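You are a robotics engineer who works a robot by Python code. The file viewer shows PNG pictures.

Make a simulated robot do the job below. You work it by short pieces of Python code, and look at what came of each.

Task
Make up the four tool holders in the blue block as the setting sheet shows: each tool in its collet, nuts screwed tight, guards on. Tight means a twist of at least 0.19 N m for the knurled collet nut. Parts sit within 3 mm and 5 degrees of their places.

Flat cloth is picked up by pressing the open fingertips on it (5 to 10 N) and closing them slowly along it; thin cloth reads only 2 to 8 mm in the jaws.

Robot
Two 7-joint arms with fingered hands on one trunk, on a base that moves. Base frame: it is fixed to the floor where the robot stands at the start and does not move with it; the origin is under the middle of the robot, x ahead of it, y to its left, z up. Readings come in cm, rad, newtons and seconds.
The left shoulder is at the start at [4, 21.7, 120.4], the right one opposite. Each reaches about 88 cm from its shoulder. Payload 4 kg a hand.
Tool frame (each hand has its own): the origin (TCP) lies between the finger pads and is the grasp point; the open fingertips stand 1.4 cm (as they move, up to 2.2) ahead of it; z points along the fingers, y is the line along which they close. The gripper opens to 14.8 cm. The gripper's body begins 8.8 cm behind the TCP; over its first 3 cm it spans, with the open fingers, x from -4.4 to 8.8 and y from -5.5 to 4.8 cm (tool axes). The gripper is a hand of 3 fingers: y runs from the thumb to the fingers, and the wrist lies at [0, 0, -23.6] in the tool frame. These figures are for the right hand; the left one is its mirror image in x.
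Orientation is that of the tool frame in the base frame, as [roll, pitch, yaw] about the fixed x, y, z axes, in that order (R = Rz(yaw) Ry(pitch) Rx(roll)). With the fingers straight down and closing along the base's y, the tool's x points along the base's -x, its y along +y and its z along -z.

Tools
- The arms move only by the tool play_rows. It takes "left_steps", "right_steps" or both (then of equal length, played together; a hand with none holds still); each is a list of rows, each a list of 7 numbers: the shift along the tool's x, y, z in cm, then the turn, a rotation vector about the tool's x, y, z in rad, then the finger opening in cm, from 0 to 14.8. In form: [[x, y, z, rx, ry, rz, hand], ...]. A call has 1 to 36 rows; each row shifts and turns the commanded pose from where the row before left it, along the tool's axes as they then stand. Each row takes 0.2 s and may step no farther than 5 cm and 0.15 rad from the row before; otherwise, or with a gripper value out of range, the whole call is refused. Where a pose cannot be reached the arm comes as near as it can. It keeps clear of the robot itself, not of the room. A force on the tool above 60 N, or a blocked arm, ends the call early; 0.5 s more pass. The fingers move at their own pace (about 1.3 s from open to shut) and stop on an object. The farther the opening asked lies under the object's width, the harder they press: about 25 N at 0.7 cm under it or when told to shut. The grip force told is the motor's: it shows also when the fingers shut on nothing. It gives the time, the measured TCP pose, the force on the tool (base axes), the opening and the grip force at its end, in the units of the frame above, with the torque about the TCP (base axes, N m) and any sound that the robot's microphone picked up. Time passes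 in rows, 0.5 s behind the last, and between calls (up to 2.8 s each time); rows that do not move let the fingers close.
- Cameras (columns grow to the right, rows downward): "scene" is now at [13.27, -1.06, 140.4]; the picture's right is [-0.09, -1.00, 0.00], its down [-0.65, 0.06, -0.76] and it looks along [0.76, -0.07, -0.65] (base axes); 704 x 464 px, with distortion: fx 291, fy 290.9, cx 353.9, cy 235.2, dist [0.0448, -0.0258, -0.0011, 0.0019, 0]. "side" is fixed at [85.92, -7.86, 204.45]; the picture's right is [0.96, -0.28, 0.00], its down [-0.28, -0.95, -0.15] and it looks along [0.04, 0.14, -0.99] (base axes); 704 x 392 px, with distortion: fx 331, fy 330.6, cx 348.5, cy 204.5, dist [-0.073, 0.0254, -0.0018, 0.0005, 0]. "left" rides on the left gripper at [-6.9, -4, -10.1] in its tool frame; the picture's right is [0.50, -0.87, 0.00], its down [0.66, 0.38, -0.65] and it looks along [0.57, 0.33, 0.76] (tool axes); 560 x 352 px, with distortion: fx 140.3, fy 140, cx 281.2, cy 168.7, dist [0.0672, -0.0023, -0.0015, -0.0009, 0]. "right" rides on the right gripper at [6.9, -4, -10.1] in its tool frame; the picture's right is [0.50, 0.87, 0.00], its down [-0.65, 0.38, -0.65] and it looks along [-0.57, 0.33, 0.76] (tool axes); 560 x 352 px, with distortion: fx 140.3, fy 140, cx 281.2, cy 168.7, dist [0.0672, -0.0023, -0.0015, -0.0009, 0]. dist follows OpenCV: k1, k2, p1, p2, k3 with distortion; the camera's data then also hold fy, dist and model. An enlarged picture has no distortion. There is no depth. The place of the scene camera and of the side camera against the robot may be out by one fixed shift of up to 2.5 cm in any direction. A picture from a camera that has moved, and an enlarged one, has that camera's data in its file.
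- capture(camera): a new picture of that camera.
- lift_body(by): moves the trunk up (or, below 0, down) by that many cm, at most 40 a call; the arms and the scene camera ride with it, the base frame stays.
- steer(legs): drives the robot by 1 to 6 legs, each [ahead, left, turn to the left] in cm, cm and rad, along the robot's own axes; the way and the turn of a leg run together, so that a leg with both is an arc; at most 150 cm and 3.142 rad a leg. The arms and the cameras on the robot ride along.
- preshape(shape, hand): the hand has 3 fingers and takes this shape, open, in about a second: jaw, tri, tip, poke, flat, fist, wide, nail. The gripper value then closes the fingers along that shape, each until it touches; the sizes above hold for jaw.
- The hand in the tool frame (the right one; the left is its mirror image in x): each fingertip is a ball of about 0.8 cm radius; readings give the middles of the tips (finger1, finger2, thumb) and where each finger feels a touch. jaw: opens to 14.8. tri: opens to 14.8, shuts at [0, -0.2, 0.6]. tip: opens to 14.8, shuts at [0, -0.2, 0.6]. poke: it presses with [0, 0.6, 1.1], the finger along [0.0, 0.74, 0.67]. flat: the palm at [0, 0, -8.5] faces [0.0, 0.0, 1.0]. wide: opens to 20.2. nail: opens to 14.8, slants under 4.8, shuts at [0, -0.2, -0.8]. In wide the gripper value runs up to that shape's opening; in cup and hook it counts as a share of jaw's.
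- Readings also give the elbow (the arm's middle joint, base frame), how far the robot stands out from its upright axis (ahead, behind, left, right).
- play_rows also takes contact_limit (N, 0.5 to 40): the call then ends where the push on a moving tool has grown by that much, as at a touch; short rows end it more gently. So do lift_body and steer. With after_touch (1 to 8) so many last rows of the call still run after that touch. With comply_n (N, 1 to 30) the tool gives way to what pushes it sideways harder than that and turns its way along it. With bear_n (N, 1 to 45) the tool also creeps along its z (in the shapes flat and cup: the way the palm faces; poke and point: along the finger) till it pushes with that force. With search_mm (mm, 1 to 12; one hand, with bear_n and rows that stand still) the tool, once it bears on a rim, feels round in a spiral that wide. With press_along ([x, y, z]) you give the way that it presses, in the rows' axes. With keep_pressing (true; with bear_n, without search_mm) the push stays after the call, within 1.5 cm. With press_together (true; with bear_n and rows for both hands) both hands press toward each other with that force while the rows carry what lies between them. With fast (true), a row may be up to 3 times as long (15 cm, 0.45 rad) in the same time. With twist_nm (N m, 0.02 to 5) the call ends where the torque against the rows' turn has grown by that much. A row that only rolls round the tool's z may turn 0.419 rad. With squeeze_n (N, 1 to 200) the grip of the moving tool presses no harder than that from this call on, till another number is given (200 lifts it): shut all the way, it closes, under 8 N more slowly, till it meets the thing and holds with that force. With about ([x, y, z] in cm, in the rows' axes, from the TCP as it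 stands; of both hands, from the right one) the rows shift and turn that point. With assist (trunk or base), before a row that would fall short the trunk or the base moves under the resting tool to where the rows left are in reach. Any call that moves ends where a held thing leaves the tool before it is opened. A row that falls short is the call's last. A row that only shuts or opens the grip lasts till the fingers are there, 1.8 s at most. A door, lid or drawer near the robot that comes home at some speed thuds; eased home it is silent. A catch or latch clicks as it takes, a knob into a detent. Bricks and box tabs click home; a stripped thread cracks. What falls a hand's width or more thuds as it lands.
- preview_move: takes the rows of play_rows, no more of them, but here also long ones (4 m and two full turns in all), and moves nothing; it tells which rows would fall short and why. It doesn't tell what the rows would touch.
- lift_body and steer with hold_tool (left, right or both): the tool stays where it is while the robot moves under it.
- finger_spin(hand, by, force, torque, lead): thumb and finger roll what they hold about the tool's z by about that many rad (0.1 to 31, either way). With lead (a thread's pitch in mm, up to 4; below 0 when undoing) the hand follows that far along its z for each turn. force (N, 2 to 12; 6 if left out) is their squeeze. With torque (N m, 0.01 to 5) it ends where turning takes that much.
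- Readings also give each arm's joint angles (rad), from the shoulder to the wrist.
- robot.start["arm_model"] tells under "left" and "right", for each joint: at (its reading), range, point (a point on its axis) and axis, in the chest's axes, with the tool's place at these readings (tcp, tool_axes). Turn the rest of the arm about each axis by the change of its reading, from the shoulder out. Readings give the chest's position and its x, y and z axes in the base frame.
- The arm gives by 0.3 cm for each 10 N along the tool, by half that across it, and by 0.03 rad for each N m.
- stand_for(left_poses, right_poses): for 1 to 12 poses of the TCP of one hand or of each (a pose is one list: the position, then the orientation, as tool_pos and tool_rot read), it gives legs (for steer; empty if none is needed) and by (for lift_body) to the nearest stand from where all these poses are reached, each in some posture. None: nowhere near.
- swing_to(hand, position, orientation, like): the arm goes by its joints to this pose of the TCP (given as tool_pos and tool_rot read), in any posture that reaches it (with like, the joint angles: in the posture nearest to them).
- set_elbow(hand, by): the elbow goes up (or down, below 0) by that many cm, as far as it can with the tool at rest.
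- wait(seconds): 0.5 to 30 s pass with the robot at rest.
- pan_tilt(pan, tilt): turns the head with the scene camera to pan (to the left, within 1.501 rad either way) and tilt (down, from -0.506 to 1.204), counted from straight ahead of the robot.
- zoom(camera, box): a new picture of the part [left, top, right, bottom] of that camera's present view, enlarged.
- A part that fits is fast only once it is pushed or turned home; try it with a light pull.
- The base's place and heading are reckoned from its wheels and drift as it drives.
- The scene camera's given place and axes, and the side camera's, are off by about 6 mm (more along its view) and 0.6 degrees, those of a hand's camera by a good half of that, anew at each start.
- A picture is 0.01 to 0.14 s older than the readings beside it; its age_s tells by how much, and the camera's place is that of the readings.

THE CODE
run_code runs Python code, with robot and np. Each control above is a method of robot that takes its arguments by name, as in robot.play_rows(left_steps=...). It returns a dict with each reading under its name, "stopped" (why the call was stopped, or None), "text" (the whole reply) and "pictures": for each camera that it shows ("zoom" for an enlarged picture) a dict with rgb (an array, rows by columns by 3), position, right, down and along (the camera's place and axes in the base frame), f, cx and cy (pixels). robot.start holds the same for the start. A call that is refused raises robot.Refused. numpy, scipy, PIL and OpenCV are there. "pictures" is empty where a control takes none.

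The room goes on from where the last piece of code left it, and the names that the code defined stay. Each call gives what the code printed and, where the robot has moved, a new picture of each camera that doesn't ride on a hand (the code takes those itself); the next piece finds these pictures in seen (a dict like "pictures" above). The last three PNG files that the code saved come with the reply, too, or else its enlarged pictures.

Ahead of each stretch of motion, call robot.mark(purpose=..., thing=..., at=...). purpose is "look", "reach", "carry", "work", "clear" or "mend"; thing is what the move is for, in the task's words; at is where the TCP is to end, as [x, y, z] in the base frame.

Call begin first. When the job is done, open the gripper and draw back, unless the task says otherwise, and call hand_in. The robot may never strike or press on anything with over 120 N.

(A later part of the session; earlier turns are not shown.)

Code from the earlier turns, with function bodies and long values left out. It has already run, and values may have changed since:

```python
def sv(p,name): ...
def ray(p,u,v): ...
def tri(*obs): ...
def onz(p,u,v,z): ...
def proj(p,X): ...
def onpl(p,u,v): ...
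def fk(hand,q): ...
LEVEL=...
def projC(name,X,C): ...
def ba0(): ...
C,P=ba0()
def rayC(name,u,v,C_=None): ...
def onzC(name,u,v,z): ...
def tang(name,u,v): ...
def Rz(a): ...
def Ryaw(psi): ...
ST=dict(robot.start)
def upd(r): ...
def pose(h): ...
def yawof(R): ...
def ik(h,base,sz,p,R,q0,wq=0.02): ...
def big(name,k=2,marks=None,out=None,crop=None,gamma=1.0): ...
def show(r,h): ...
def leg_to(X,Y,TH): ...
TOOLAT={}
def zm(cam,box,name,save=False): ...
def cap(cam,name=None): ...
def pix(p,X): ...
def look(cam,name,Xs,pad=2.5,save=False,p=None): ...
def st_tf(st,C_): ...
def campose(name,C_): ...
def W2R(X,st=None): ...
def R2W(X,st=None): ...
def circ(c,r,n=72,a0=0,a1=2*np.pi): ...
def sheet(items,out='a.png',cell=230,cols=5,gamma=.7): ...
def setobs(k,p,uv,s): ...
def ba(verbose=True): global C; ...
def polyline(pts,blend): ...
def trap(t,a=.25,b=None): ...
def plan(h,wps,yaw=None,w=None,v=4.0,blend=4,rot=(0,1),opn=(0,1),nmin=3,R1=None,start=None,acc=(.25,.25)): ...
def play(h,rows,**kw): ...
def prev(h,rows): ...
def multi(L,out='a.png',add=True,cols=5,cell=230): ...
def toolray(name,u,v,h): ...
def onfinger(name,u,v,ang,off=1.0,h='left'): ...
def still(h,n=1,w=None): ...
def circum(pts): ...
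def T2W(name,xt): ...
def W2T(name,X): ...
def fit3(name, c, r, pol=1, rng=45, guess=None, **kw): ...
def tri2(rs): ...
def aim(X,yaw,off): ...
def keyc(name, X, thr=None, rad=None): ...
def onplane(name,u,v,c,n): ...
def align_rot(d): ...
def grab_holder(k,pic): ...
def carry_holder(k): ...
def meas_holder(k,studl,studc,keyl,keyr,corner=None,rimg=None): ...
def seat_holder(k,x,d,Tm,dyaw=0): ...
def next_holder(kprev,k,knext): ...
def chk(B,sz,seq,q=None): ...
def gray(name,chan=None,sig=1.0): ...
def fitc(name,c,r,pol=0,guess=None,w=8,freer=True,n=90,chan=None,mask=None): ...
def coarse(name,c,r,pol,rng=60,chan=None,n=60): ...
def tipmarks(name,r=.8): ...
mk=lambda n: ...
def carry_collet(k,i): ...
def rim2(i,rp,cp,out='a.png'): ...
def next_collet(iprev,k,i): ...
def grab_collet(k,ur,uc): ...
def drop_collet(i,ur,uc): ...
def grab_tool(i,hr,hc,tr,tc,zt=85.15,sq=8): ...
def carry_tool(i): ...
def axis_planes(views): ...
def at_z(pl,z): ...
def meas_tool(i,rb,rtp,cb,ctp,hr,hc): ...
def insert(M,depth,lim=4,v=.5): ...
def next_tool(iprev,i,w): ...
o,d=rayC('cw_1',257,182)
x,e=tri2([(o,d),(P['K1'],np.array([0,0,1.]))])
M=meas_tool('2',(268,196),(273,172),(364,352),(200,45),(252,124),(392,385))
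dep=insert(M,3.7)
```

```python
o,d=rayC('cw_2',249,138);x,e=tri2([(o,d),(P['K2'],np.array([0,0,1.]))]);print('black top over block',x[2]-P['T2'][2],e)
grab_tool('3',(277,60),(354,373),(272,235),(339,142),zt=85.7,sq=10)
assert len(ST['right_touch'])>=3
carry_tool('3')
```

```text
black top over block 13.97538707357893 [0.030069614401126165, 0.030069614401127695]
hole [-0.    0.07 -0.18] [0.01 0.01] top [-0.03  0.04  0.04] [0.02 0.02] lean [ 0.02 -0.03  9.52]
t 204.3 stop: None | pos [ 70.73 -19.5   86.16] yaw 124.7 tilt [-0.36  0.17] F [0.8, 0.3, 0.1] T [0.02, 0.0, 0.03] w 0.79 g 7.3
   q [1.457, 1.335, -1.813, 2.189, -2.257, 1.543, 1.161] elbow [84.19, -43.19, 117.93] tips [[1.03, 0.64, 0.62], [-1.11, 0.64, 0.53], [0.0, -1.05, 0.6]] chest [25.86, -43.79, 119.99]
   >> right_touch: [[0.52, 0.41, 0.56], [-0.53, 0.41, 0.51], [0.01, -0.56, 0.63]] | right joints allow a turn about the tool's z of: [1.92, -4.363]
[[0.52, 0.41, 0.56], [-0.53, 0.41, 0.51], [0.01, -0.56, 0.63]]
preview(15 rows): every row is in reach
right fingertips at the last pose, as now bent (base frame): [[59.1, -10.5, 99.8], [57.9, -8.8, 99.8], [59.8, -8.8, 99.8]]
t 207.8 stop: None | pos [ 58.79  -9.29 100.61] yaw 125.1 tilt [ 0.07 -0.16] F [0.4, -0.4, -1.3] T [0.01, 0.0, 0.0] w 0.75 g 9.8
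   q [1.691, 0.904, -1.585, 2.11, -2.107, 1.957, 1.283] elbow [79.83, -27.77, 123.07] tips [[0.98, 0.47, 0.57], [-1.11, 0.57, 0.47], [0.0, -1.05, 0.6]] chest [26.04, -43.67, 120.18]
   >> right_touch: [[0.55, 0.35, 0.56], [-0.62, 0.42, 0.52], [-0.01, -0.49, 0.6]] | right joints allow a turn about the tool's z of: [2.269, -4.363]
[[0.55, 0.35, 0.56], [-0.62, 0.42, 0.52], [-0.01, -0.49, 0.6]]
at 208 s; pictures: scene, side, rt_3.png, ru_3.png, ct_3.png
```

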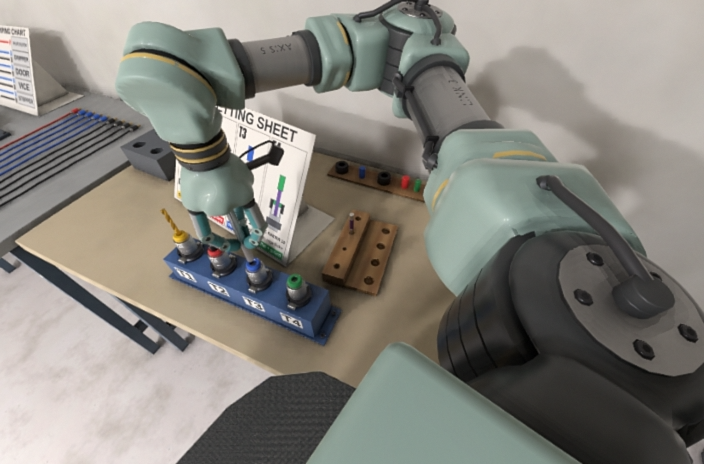

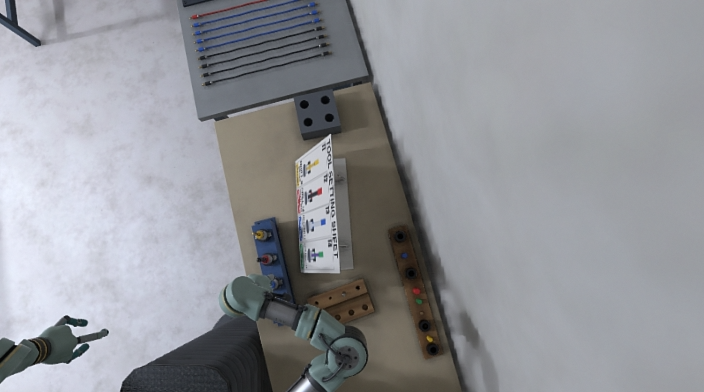

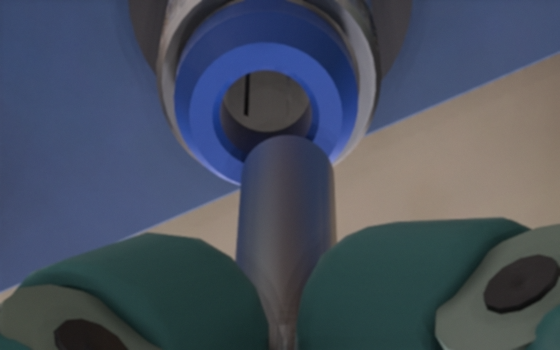

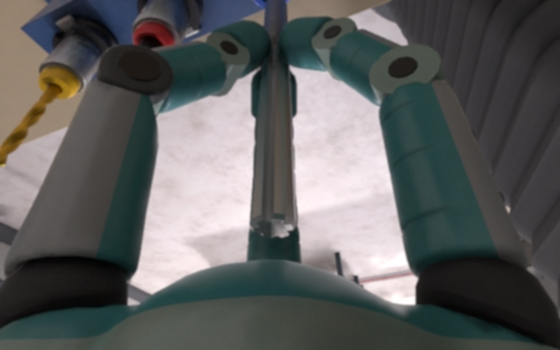

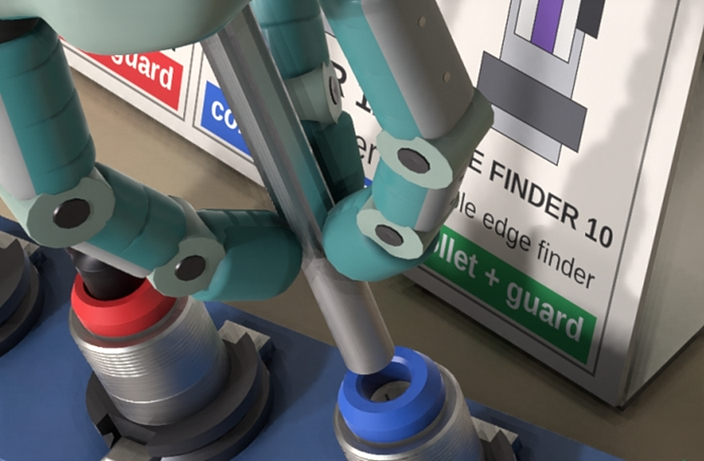

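```python
M=meas_tool('3',(287,184),(272,226),(368,353),(230,33),(266,116),(385,383))
big('ct_3',2,gamma=.7,crop=(150,0,480,461),out='b.png',marks=[(np.concatenate([projC('ct_3',circ(M['a']+M['d']*t,.6,24),C) for t in(M['gap'],5,9,11)]),(255,0,255))])
```

```text
lean deg [0.53 0.35] bore-model [-0.01  0.09 -0.19] [0.02 0.02] shift [0.271 0.204] gap 1.65 cond 1.2 axis at TCP [ 0.05 -0.04  0.6 ]
at 208 s; pictures: a.png, b.png
```

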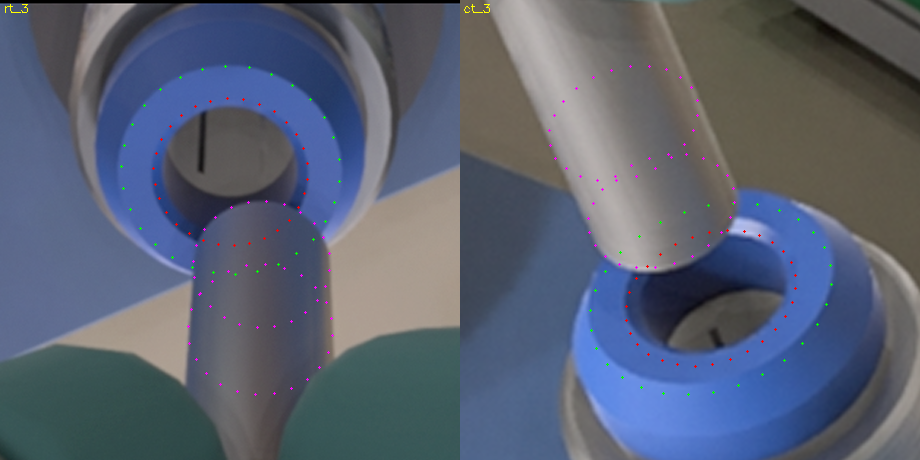

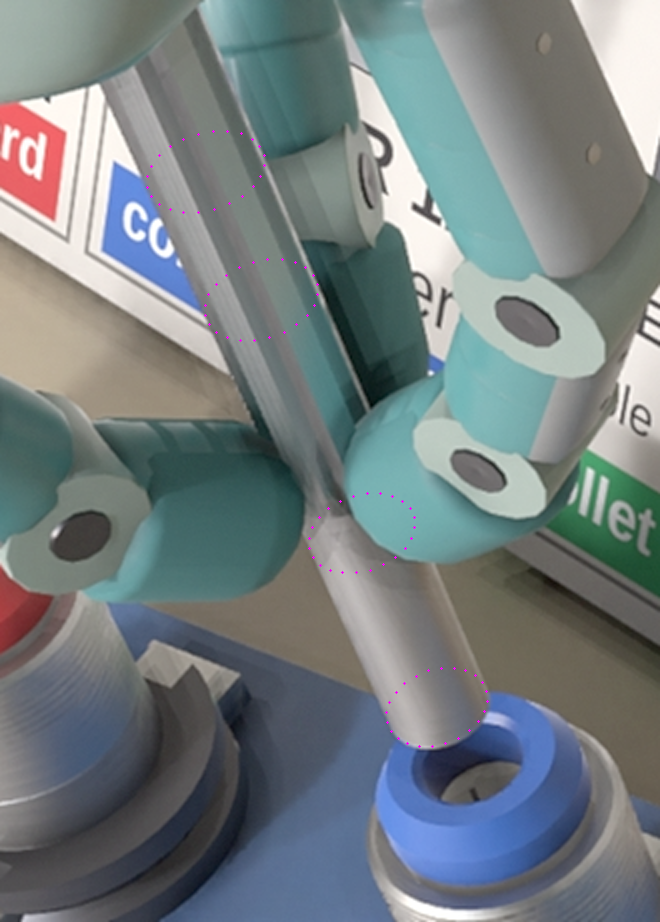

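```python
dep=insert(M,3.7)
assert dep>3.05
next_tool('3','4',2.6)
```

```text
t 211.0 stop: stopped in row 13 (right hand): the force on the tool changed by as much as was asked; the commanded pose now lies on the row's line, as far along as the tool got | pos [59.27 -9.   95.8 ] yaw 125.3 tilt [0.52 0.51] F [-0.1, -0.7, 0.7] T [0.0, -0.01, -0.01] w 0.79 g 10.6
   q [1.6, 0.909, -1.639, 2.121, -2.182, 1.848, 1.34] elbow [80.06, -27.97, 120.59] tips [[0.98, 0.47, 0.57], [-1.11, 0.57, 0.47], [0.0, -1.05, 0.6]] chest [25.91, -43.72, 120.33]
   >> right_touch: [[0.51, 0.35, 0.51], [-0.58, 0.46, 0.44], [0.01, -0.47, 0.49]] | right joints allow a turn about the tool's z of: [2.094, -4.538] | stopped in row 13 (right hand): the force on the tool changed by as much as was asked; the commanded pose now lies on the row's line, as far along as the tool got
depth in 3.16 xy off [0.28 0.13]
t 212.2 stop: None | pos [59.26 -9.04 95.79] yaw 125.3 tilt [0.62 0.58] F [-0.2, 0.2, 0.2] T [-0.02, 0.0, 0.01] w 2.56 g 0.1
   q [1.6, 0.911, -1.639, 2.122, -2.182, 1.848, 1.342] elbow [80.06, -27.97, 120.59] tips [[1.81, 1.03, 0.55], [-1.86, 1.0, 0.49], [0.02, -2.11, 0.6]] chest [25.91, -43.74, 120.33]
   >> right joints allow a turn about the tool's z of: [2.094, -4.538]
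preview(18 rows): every row is in reach
right fingertips at the last pose, as now bent (base frame): [[81.2, -21.1, 90.8], [79.1, -18.2, 90.9], [82.7, -17.9, 90.8]]
t 216.3 stop: None | pos [ 80.98 -19.12  91.36] yaw 124.6 tilt [-0.08 -0.05] F [0.2, 0.4, -0.1] T [-0.01, -0.02, -0.01] w 2.57 g 0.0
   q [1.581, 1.442, -1.754, 1.92, -2.142, 1.686, 0.695] elbow [84.36, -46.57, 119.92] tips [[1.8, 1.04, 0.55], [-1.86, 1.0, 0.49], [0.02, -2.11, 0.6]] chest [26.02, -43.81, 120.41]
   >> right joints allow a turn about the tool's z of: [2.269, -3.665]
at 216 s; pictures: scene, side, ra_edge.png, ca_edge.png, cw_3.png
```

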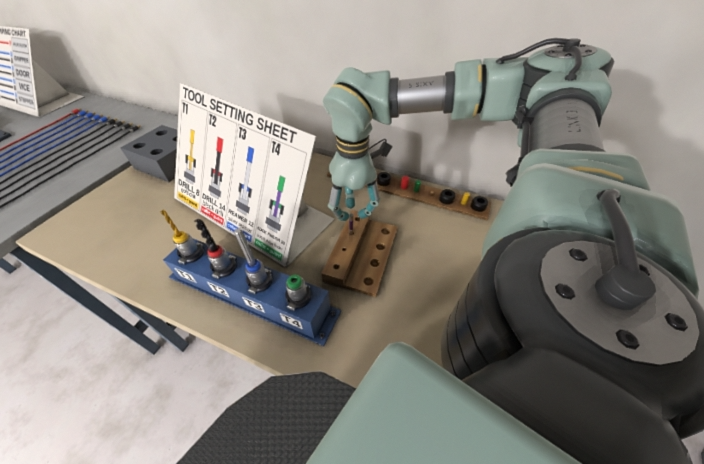

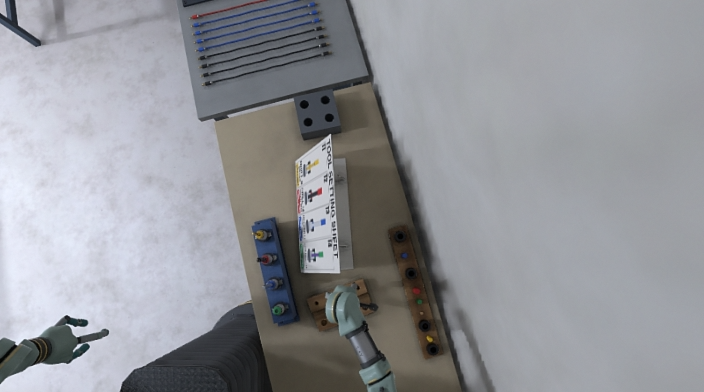

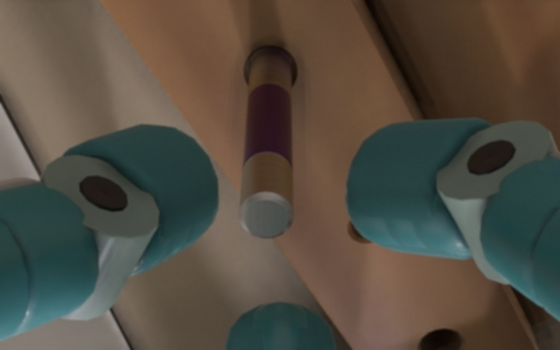

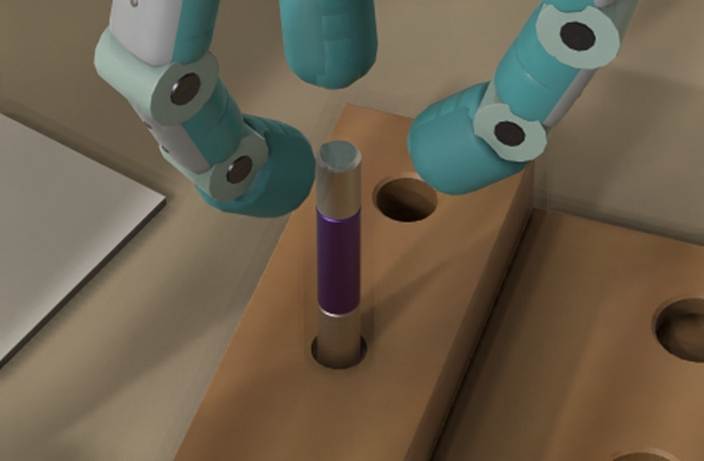

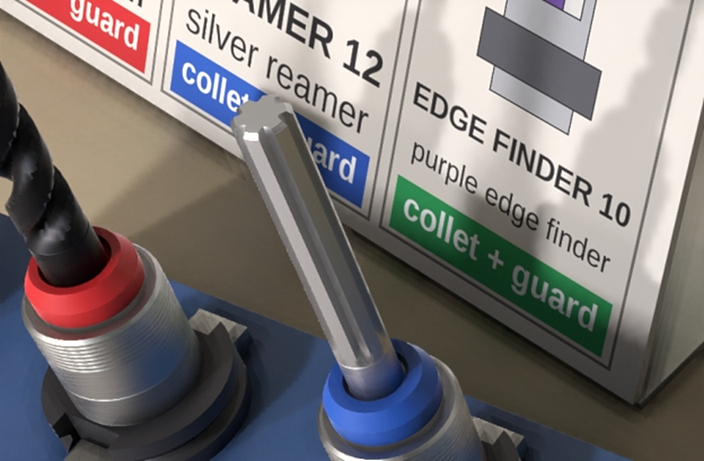

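```python
o,d=rayC('cw_3',262,115);x,e=tri2([(o,d),(P['K3'],np.array([0,0,1.]))]);print('reamer top over block',x[2]-P['T3'][2],e)
grab_tool('4',(270,70),(339,350),(266,214),(338,155),zt=85.5,sq=8)
assert len(ST['right_touch'])>=3
carry_tool('4')
```

```text
reamer top over block 14.897600984348742 [0.0016219542647419292, 0.0016219542647374929]
hole [ 0.1   0.09 -0.15] [0.03 0.03] top [ 0.09  0.07 -0.08] [0.01 0.01] lean [ 0.01 -0.01  6.37]
t 218.8 stop: None | pos [ 81.09 -18.75  85.98] yaw 125.1 tilt [ 0.22 -0.06] F [0.8, 0.1, 0.0] T [-0.01, 0.02, 0.03] w 0.5 g 8.1
   q [1.485, 1.398, -1.831, 1.869, -2.124, 1.478, 0.782] elbow [84.54, -45.35, 119.08] tips [[0.88, 0.45, 0.58], [-1.07, 0.53, 0.62], [0.06, -0.98, 0.62]] chest [25.94, -43.77, 120.63]
   >> right_touch: [[0.36, 0.34, 0.52], [-0.5, 0.3, 0.62], [0.01, -0.35, 0.65]] | right joints allow a turn about the tool's z of: [2.269, -3.84]
[[0.36, 0.34, 0.52], [-0.5, 0.3, 0.62], [0.01, -0.35, 0.65]]
preview(17 rows): every row is in reach
right fingertips at the last pose, as now bent (base frame): [[59.1, -18.8, 99.7], [58.1, -17.3, 99.7], [59.9, -17.2, 99.7]]
t 222.7 stop: None | pos [ 58.95 -17.79 100.49] yaw 125.1 tilt [-0.02 -0.23] F [0.9, 0.5, -0.1] T [-0.05, 0.03, 0.02] w 0.55 g 7.8
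   q [1.735, 1.066, -1.607, 2.409, -2.065, 1.93, 1.429] elbow [82.18, -33.22, 123.44] tips [[0.88, 0.45, 0.58], [-1.07, 0.53, 0.62], [0.06, -0.98, 0.62]] chest [25.98, -43.89, 120.17]
   >> right_touch: [[0.26, 0.28, 0.57], [-0.48, 0.26, 0.6], [0.03, -0.53, 0.61]] | right joints allow a turn about the tool's z of: [2.094, -4.538]
[[0.26, 0.28, 0.57], [-0.48, 0.26, 0.6], [0.03, -0.53, 0.61]]
at 223 s; pictures: scene, side, rt_4.png, ru_4.png, ct_4.png
```

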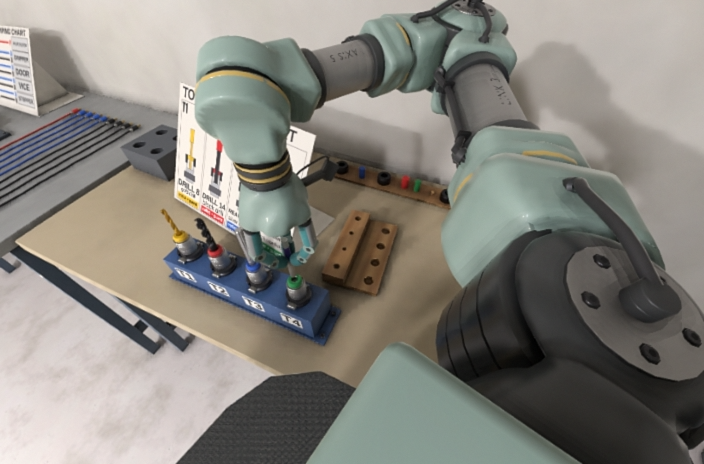

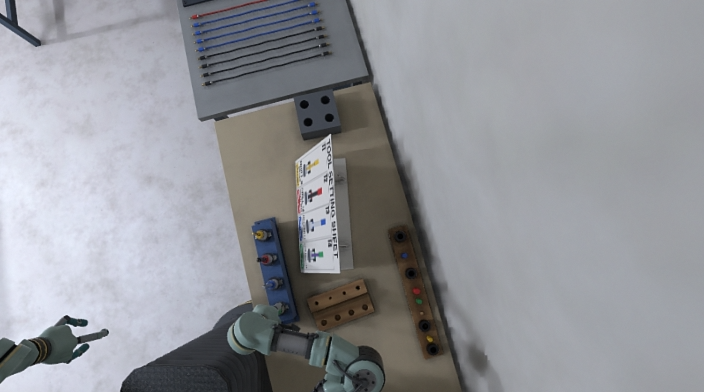

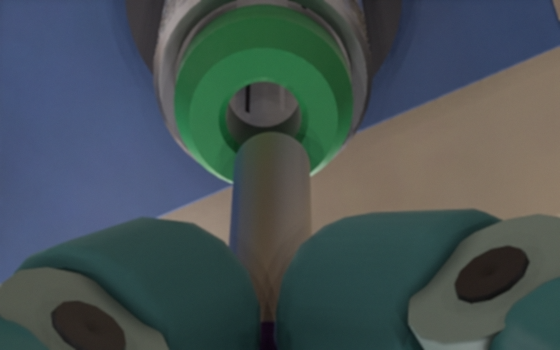

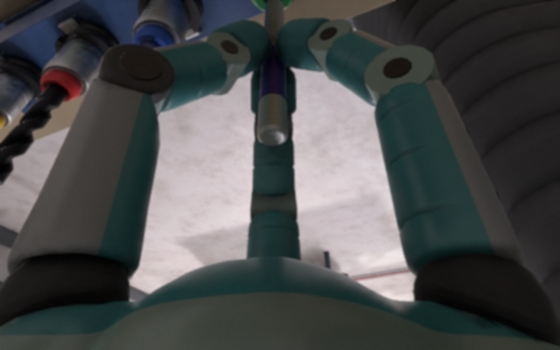

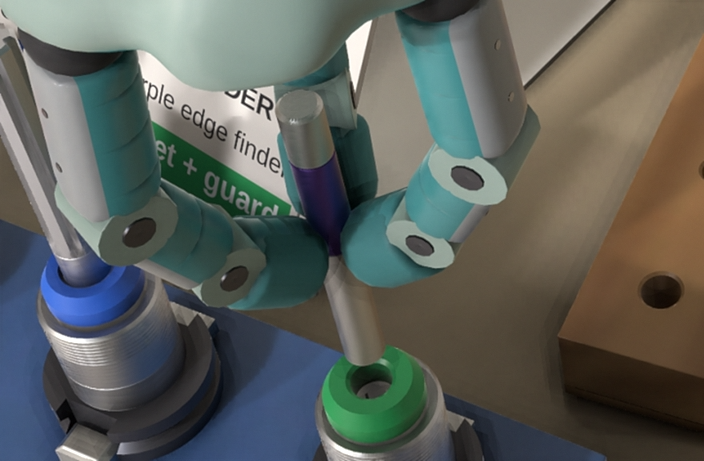

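```python
M=meas_tool('4',(271.5,172),(272.5,134),(363,347),(299,107),(264,114),(371,380))
cs=cap('scene')
look('scene','c20_nAB',[W2R(P['nutA']),W2R(P['nutB'])],3,True,p=cs);look('scene','c20_nCD',[W2R(P['gred']),W2R(P['nutC'])],3,True,p=cs)
```

```text
lean deg [0.52 0.2 ] bore-model [-0.    0.08 -0.21] [0.02 0.02] shift [0.076 0.094] gap 1.56 cond 1.5 axis at TCP [ 0.05 -0.12  0.6 ]
at 223 s; pictures: a.png, c20_nAB.png, c20_nCD.png
```

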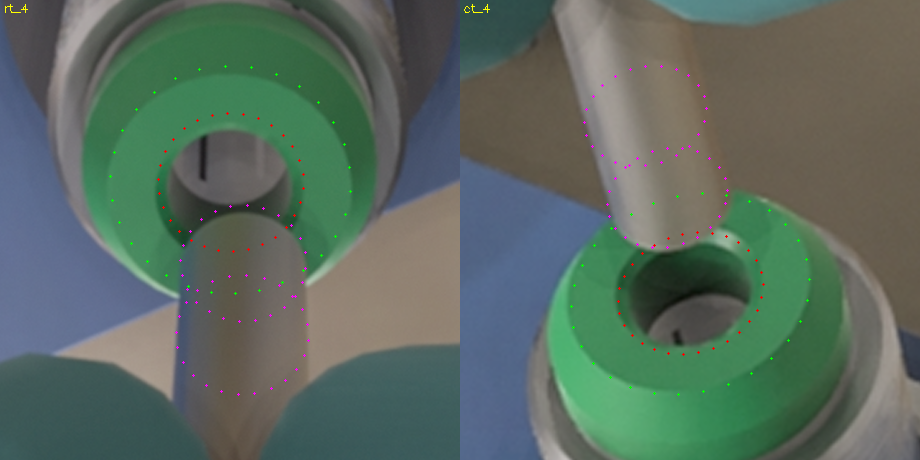

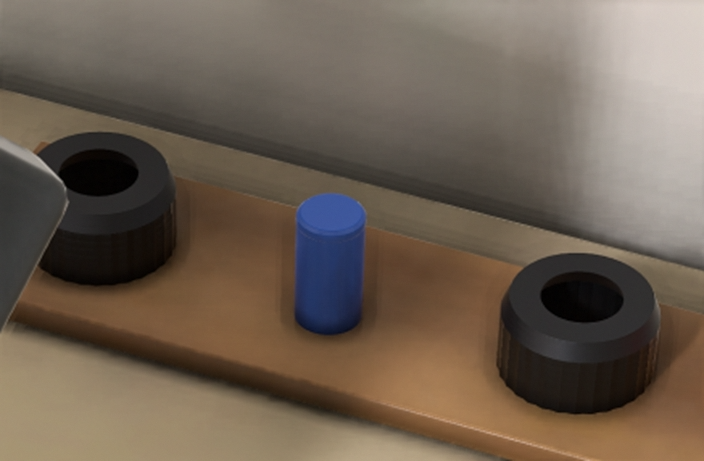

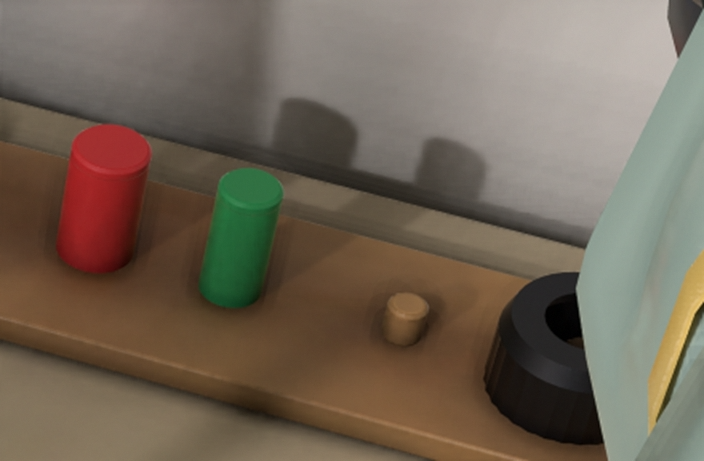

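```python
dep=insert(M,3.7)
assert dep>3.05
for k,p_,uv in [('nutA','c20_nAB',(99,171)),('gblue','c20_nAB',(331,213)),('nutB','c20_nAB',(582,297)),('gred','c20_nCD',(110,148)),('ggreen','c20_nCD',(251,188)),('peg','c20_nCD',(407,305))]: setobs(k,p_,uv,2)
setobs('nutA','s_nuts1',(326,85),1.5);setobs('gblue','s_nuts1',(349,183),1.5);LEVEL+=[['nutA','nutB'],['gblue','gred']]
ba()
for k in ['nutA','nutB','nutC','nutD','gblue','gred','ggreen','gyel','peg','strip_nr','N4']: print(k,np.round(P[k],2),np.round(W2R(P[k]),2))
p,R=pose('right');n=W2R(P['nutD']);tg=aim([n[0],n[1],n[2]+4.0],3,[0,-.05,0])
robot.mark(purpose='clear',thing='purple edge finder in T4',at=[p[0],p[1],103])
play('right',still('right',1,2.6))
rows=plan('right',[[p[0],p[1],103.3],[75,-33,103],[tg[0],tg[1],96],tg],yaw=3,w=5.4,opn=(.3,.6),rot=(.18,.85),v=4,blend=[1.5,10,5],acc=(.3,.3))
t=prev('right',rows)
```

```text
t 225.9 stop: stopped in row 13 (right hand): the force on the tool changed by as much as was asked; the commanded pose now lies on the row's line, as far along as the tool got | pos [ 59.11 -17.66  95.74] yaw 125.1 tilt [ 0.54 -0.11] F [-1.0, 0.5, 1.4] T [-0.01, 0.02, -0.01] w 0.63 g 8.2
   q [1.614, 1.065, -1.658, 2.419, -2.187, 1.852, 1.482] elbow [82.22, -33.08, 120.63] tips [[0.79, 0.55, 0.6], [-0.95, 0.51, 0.57], [0.02, -0.89, 0.5]] chest [25.97, -43.88, 120.16]
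   >> right_touch: [[0.32, 0.25, 0.61], [-0.52, 0.34, 0.59], [0.04, -0.37, 0.55]] | right joints allow a turn about the tool's z of: [2.094, -4.712] | stopped in row 13 (right hand): the force on the tool changed by as much as was asked; the commanded pose now lies on the row's line, as far along as the tool got
depth in 3.19 xy off [0.15 0.06]
cost 40.0 n 187
scene [ 0.04 -0.17  1.17] [ 0.0008  0.0023 -0.0002] sd [0.29 0.32 0.41]
side [-0.33  0.04 -0.01] [ 0.0048 -0.0024 -0.0013] sd [0.33 0.3  0.4 ]
left [-0.04 -0.07  0.25] [ 0.0001 -0.0026 -0.0019] sd [0.07 0.12 0.13]
right [ 0.09  0.36 -0.27] [0.0025 0.0006 0.0004] sd [0.09 0.11 0.12]
shift [ 1.33 -0.13 -1.77] {1: ([-0.0599, -0.0477, 0.0046], [0.02, 0.07, 0.01]), 2: ([0.0237, 0.1635, -0.0211], [0.28, 0.02, -0.02])}
nutA [106.6   -6.33  83.12] [105.76  -4.79  83.12]
nutB [106.35 -20.12  83.11] [105.8  -18.57  83.11]
nutC [105.52 -38.97  83.1 ] [105.37 -37.44  83.1 ]
nutD [105.83 -47.52  83.1 ] [105.86 -45.98  83.1 ]
gblue [105.88 -13.28  84.17] [105.19 -11.75  84.17]
gred [106.25 -26.47  84.17] [105.84 -24.93  84.17]
ggreen [106.04 -30.16  84.15] [105.71 -28.61  84.15]
gyel [105.74 -43.62  84.15] [105.69 -42.08  84.15]
peg [106.   -34.65  81.83] [105.76 -33.11  81.83]
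strip_nr [102.27 -50.49  80.86] [102.37 -49.03  80.86]
N4 [ 59.63 -18.34  92.57] [ 59.06 -17.78  92.57]
t 227.1 stop: None | pos [ 59.07 -17.75  95.64] yaw 125.1 tilt [ 0.54 -0.11] F [-0.8, -0.8, -0.9] T [0.02, 0.0, 0.0] w 2.54 g 0.0
   q [1.613, 1.066, -1.658, 2.417, -2.187, 1.852, 1.48] elbow [82.2, -33.04, 120.76] tips [[1.8, 1.12, 0.62], [-1.75, 0.97, 0.59], [-0.02, -2.01, 0.56]] chest [25.96, -43.89, 120.17]
   >> right joints allow a turn about the tool's z of: [2.094, -4.712]
preview(27 rows): every row is in reach
right fingertips at the last pose, as now bent (base frame): [[104.0, -44.9, 86.3], [107.6, -44.8, 86.3], [106.0, -47.9, 86.3]]
at 227 s; pictures: scene, side
```

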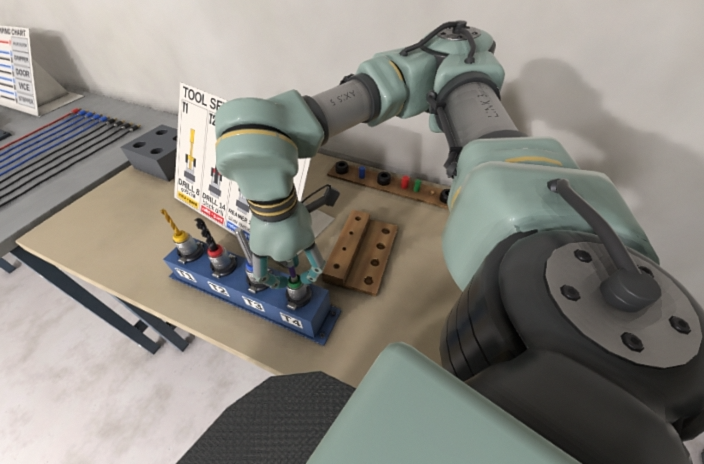

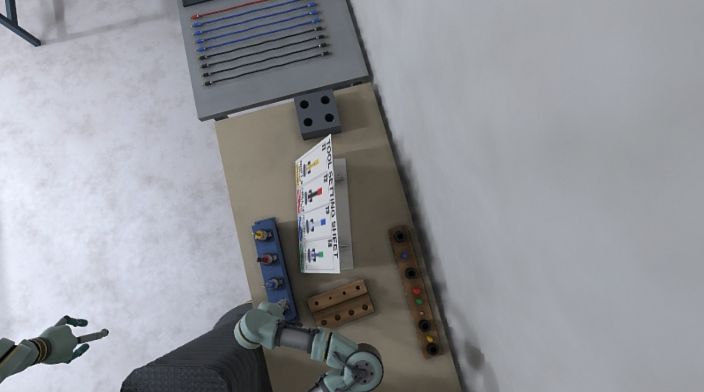

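```python
for a,b in [((512,158),(309,98)),((623,157),(451,138)),((545,172),(354,128)),((648,170),(484,160))]:
    x,e=tri2([rayC('c_nuts1',*a),rayC('c20_nCD',*b)]);print('shadow',np.round(x,2),np.round(e,2))
zt=79.95
print('table far edge',np.round(onzC('s_nuts2',383,0,zt),1),np.round(onzC('s_nuts2',497,390,zt),1),np.round(onzC('c20_nCD',0,97,zt),1),np.round(onzC('c20_nCD',585,247,zt),1),np.round(onzC('c20_nAB',0,90,zt),1))
p,R=pose('right');look('scene','c21_hand',[p+[0,0,4],p+[0,0,26],p+[7,-3.5,11]],7,True);look('side','s21_hand',[p+[0,0,10],p+[0,0,24]],14,True)
TOOLAT['c21_hand']=pose('right')+(ST['right_fingertips'],)
cam=np.array([6.9,-4,-10.1]);mk=[(projC('c21_hand',R2W(p+R@cam),C),(255,0,0))]+[(projC('c21_hand',circ(R2W(p+[0,0,h]),r,48),C),(255,255,0)) for h,r in[(8.8,8),(23.6,5)]]
big('c21_hand',2,mk,'a.png')
```

```text
shadow [114.07 -30.33  81.32] [0.07 0.07]
shadow [114.25 -34.25  81.02] [0.05 0.05]
shadow [114.42 -31.66  80.49] [0.04 0.04]
shadow [114.45 -35.25  80.39] [0.08 0.08]
table far edge [112.6 -30.1  80. ] [111.8 -55.8  80. ] [112.8 -22.1  80. ] [112.5 -38.4  80. ] [ 1.133e+02 -1.000e-01  8.000e+01]
at 227 s; pictures: c21_hand.png, s21_hand.png, a.png
```

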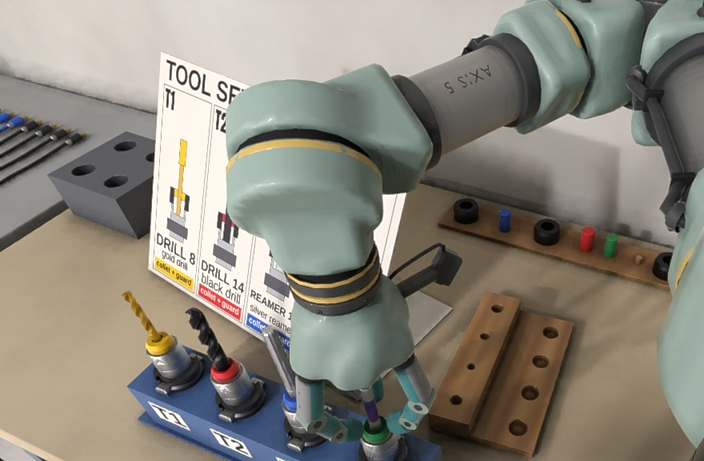

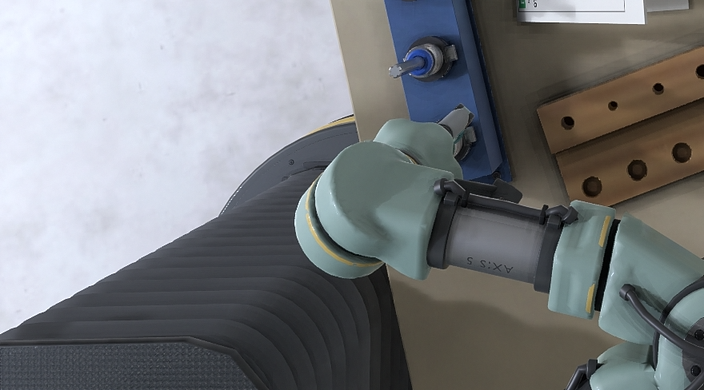

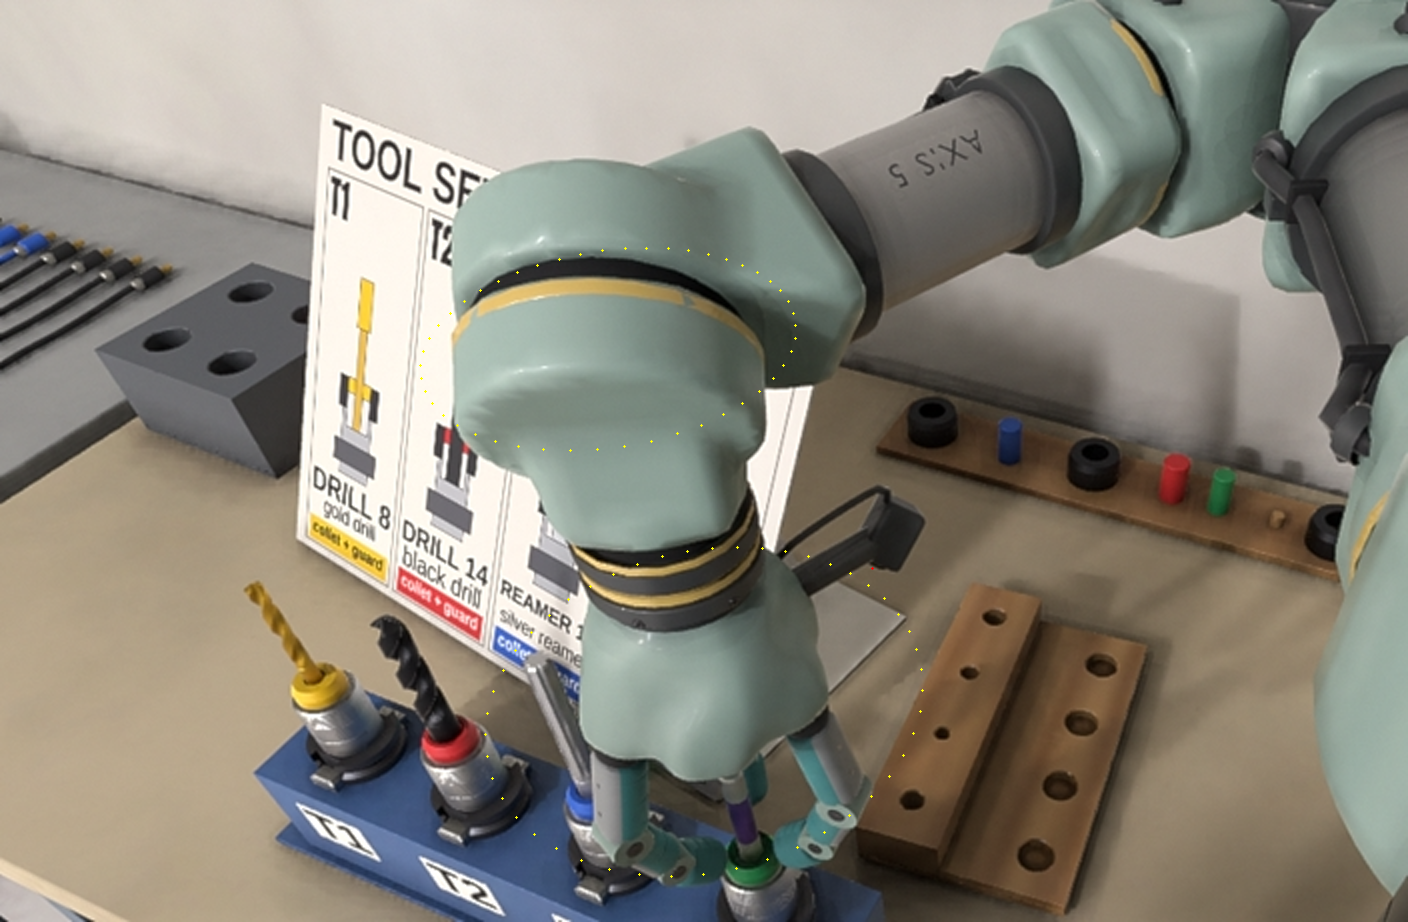

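```python
robot.mark(purpose='reach',thing='collet nut for T4',at=[tg[0],tg[1],82.7])
p,R=pose('right')
rows=plan('right',[[p[0],p[1],103.3],[75,-33,103],[tg[0]-1.5,tg[1],94],tg],yaw=3,w=5.4,opn=(.3,.6),rot=(.18,.8),v=4,blend=[1.5,10,5],acc=(.3,.35))
t=prev('right',rows);assert 'every row is in reach' in t
play('right',rows)
cr=cap('right','a.png');look('right','rn_D',[n],3.5,True,p=cr);look('right','rn_C',[W2R(P['nutC']),W2R(P['gyel'])],3,p=cr);look('side','sn_D',[n+[0,0,10]],14,True)
```

```text
preview(30 rows): every row is in reach
right fingertips at the last pose, as now bent (base frame): [[104.0, -44.8, 86.3], [107.6, -44.8, 86.3], [106.0, -47.8, 86.3]]
t 233.5 stop: None | pos [106.   -45.94  86.86] yaw 3.1 tilt [0.22 0.1 ] F [-0.4, 0.2, -0.2] T [-0.03, 0.03, -0.02] w 5.36 g 0.0
   q [2.15, 1.845, -2.203, 1.065, -2.194, 1.721, 1.593] elbow [81.27, -59.23, 114.43] tips [[3.11, 1.82, 0.55], [-2.95, 1.81, 0.55], [0.05, -3.57, 0.61]] chest [26.14, -43.93, 120.2]
   >> right joints allow a turn about the tool's z of: [1.745, -4.538]
at 233 s; pictures: scene, side, a.png, rn_D.png, sn_D.png
```

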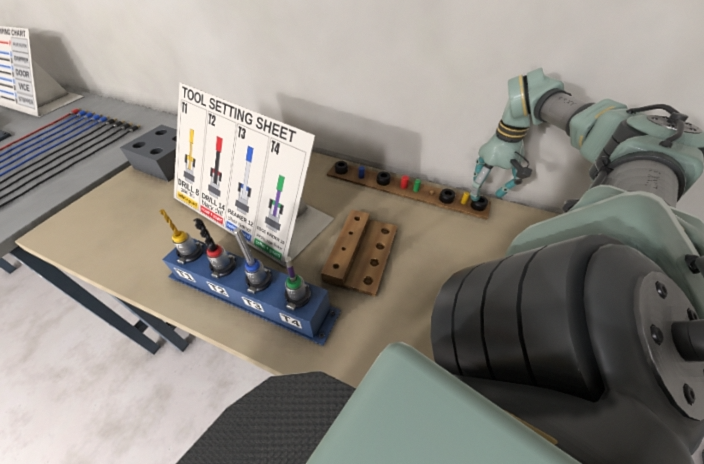

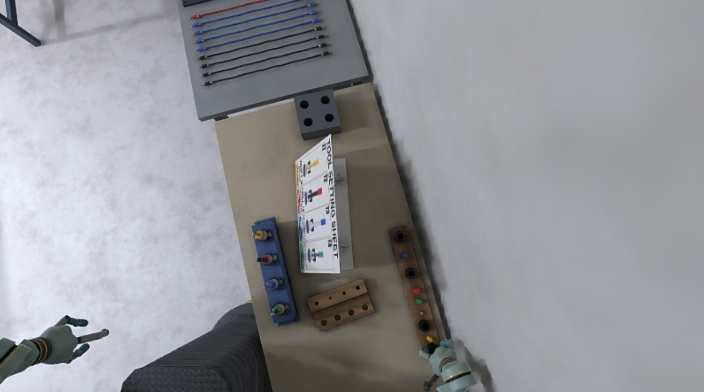

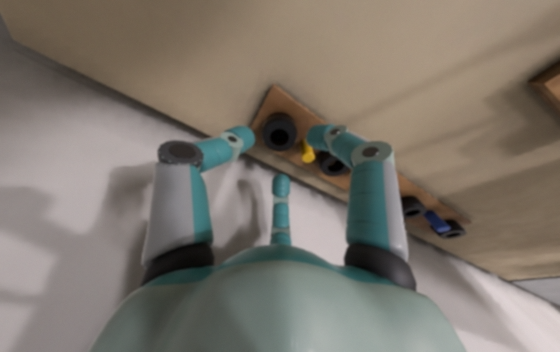

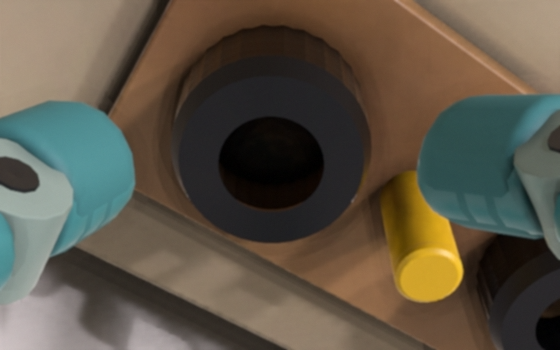

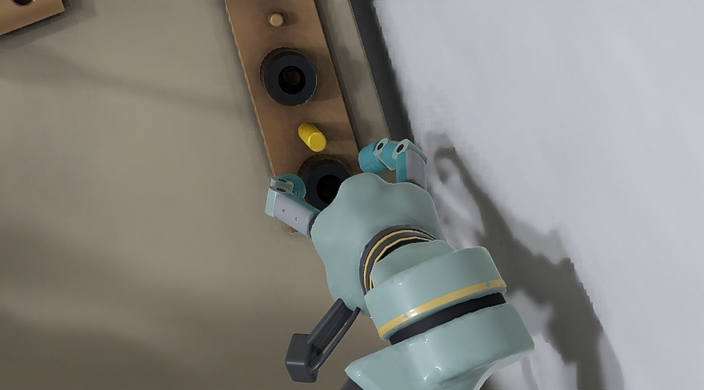

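```python
def meas_nut(k,rp,cp=None):
    f=fitc(rp,P[k],1.05,1,coarse(rp,P[k],1.05,1,30),w=7);it=[(rp,'',[f['pts']])];x=f['c']
    print('hand: r',round(f['r'],3),'inl',f['inl'],np.round(f['c']-P[k],2))
    if cp:
        g=fitc(cp,P[k],1.05,1,coarse(cp,P[k],1.05,1,20),w=5);x,e=tri2([rayC(rp,*f['uv']),rayC(cp,*g['uv'])]);print('scene: r',round(g['r'],3),g['inl'],'tri',np.round(x-P[k],2),np.round(e,2));it.append((cp,'',[g['pts']]))
    sheet(it,'a.png',cell=300,gamma=.5);return x,f['c']
look('scene','cn_D',[n],3.5)
x,xh=meas_nut('nutD','rn_D','cn_D')
assert np.linalg.norm(x-P['nutD'])<.45
c=W2R((x+xh)/2);tg=aim([c[0],c[1],c[2]-.55],3,[0,-.05,0])
play('right',plan('right',[tg],yaw=3,v=1.4,nmin=4)+still('right',1,0),squeeze_n=10)
print(circum(ST['right_touch']))
look('right','rn2_D',[n],3.5,True);look('scene','cn2_D',[n],5,True)
```

```text
hand: r 1.063 inl 0.8222222222222222 [ 0.1  -0.02  0.  ]
scene: r 1.069 0.7 tri [ 0.15 -0.   -0.13] [0.02 0.02]
t 236.3 stop: None | pos [105.93 -45.75  82.46] yaw 3.0 tilt [-0.01  0.15] F [-1.1, -0.9, 0.0] T [-0.01, -0.03, -0.02] w 3.84 g 6.6
   q [2.309, 1.841, -2.459, 0.997, -2.101, 1.585, 1.625] elbow [81.15, -58.13, 113.13] tips [[2.3, 1.28, 0.57], [-2.3, 1.32, 0.56], [-0.04, -2.71, 0.64]] chest [26.14, -43.94, 120.19]
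   >> right_touch: [[1.7, 1.04, 0.58], [-1.81, 1.1, 0.57], [-0.01, -2.18, 0.63]] | right joints allow a turn about the tool's z of: [1.571, -4.538]
(array([-0.07, -0.08]), 2.1)
at 236 s; pictures: scene, side, a.png, rn2_D.png, cn2_D.png
```

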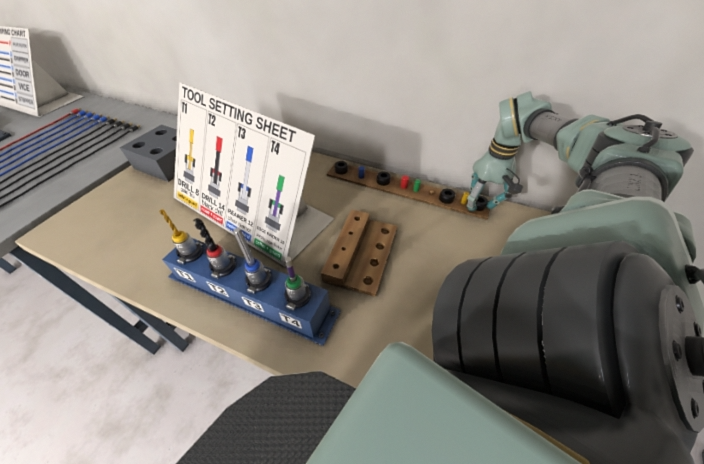

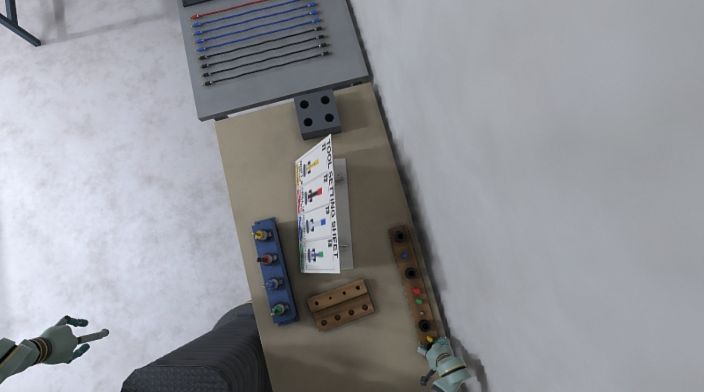

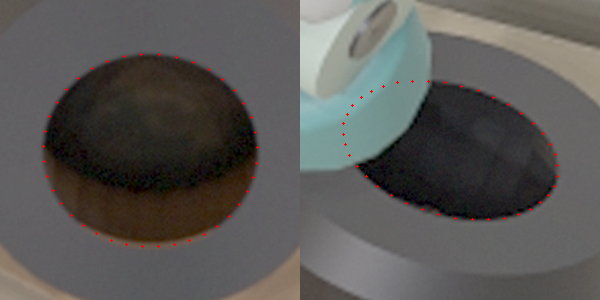

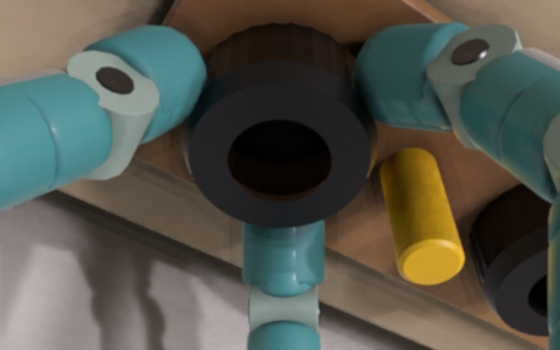

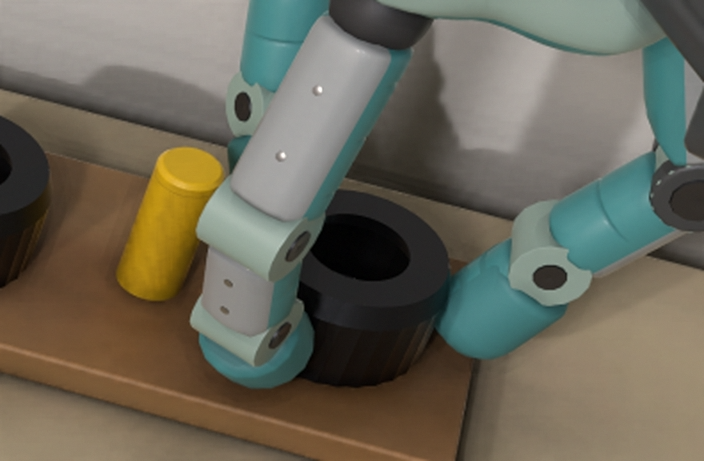

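```python
TOPZ={'1':100.2,'2':101.45,'3':102.4,'4':99.4}
def carry_nut(i,via,yaw=125,low=1.7):
    p,R=pose('right');T=W2R(P['K'+i]);tg=aim([T[0],T[1],TOPZ[i]+low+1.1],yaw,[-.03,-.05,0]);zc=tg[2]+1.5
    robot.mark(purpose='carry',thing='collet nut onto T'+i,at=[tg[0],tg[1],94.2])
    via=[[v[0],v[1],v[2] if v[2] else zc] for v in via]
    rows=plan('right',[[p[0],p[1],p[2]+8]]+via+[[tg[0],tg[1],max(zc,via[-1][2])],tg],yaw=yaw,v=3.8,blend=[3.5]+[10]*len(via)+[1.4],rot=(.28,.92),acc=(.35,.3))
    t=prev('right',rows);assert 'every row is in reach' in t
    play('right',rows);p,R=pose('right');print(ST.get('right_touch'))
    look('right','rm_'+i,[T,p+[0,0,1]],2.6,True);look('scene','cm_'+i,[T+[0,0,.5],p+[0,0,1]],3.3,True)
carry_nut('4',[[88,-36,100],[70,-24,None]])
```

```text
preview(29 rows): every row is in reach
right fingertips at the last pose, as now bent (base frame): [[59.3, -20.5, 101.9], [56.7, -16.7, 101.9], [61.3, -16.3, 101.9]]
t 242.6 stop: None | pos [ 58.96 -17.84 102.5 ] yaw 124.8 tilt [ 0.   -0.07] F [0.0, 0.2, -0.8] T [-0.01, 0.0, 0.02] w 3.85 g 9.4
   q [1.801, 1.066, -1.613, 2.402, -2.012, 1.944, 1.422] elbow [82.16, -33.6, 124.99] tips [[2.18, 1.43, 0.57], [-2.3, 1.4, 0.51], [-0.03, -2.6, 0.48]] chest [25.98, -43.78, 120.26]
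   >> right_touch: [[1.73, 1.08, 0.58], [-1.69, 1.19, 0.64], [-0.04, -1.97, 0.5]] | right joints allow a turn about the tool's z of: [2.094, -4.538]
[[1.73, 1.08, 0.58], [-1.69, 1.19, 0.64], [-0.04, -1.97, 0.5]]
at 243 s; pictures: scene, side, rm_4.png, cm_4.png
```

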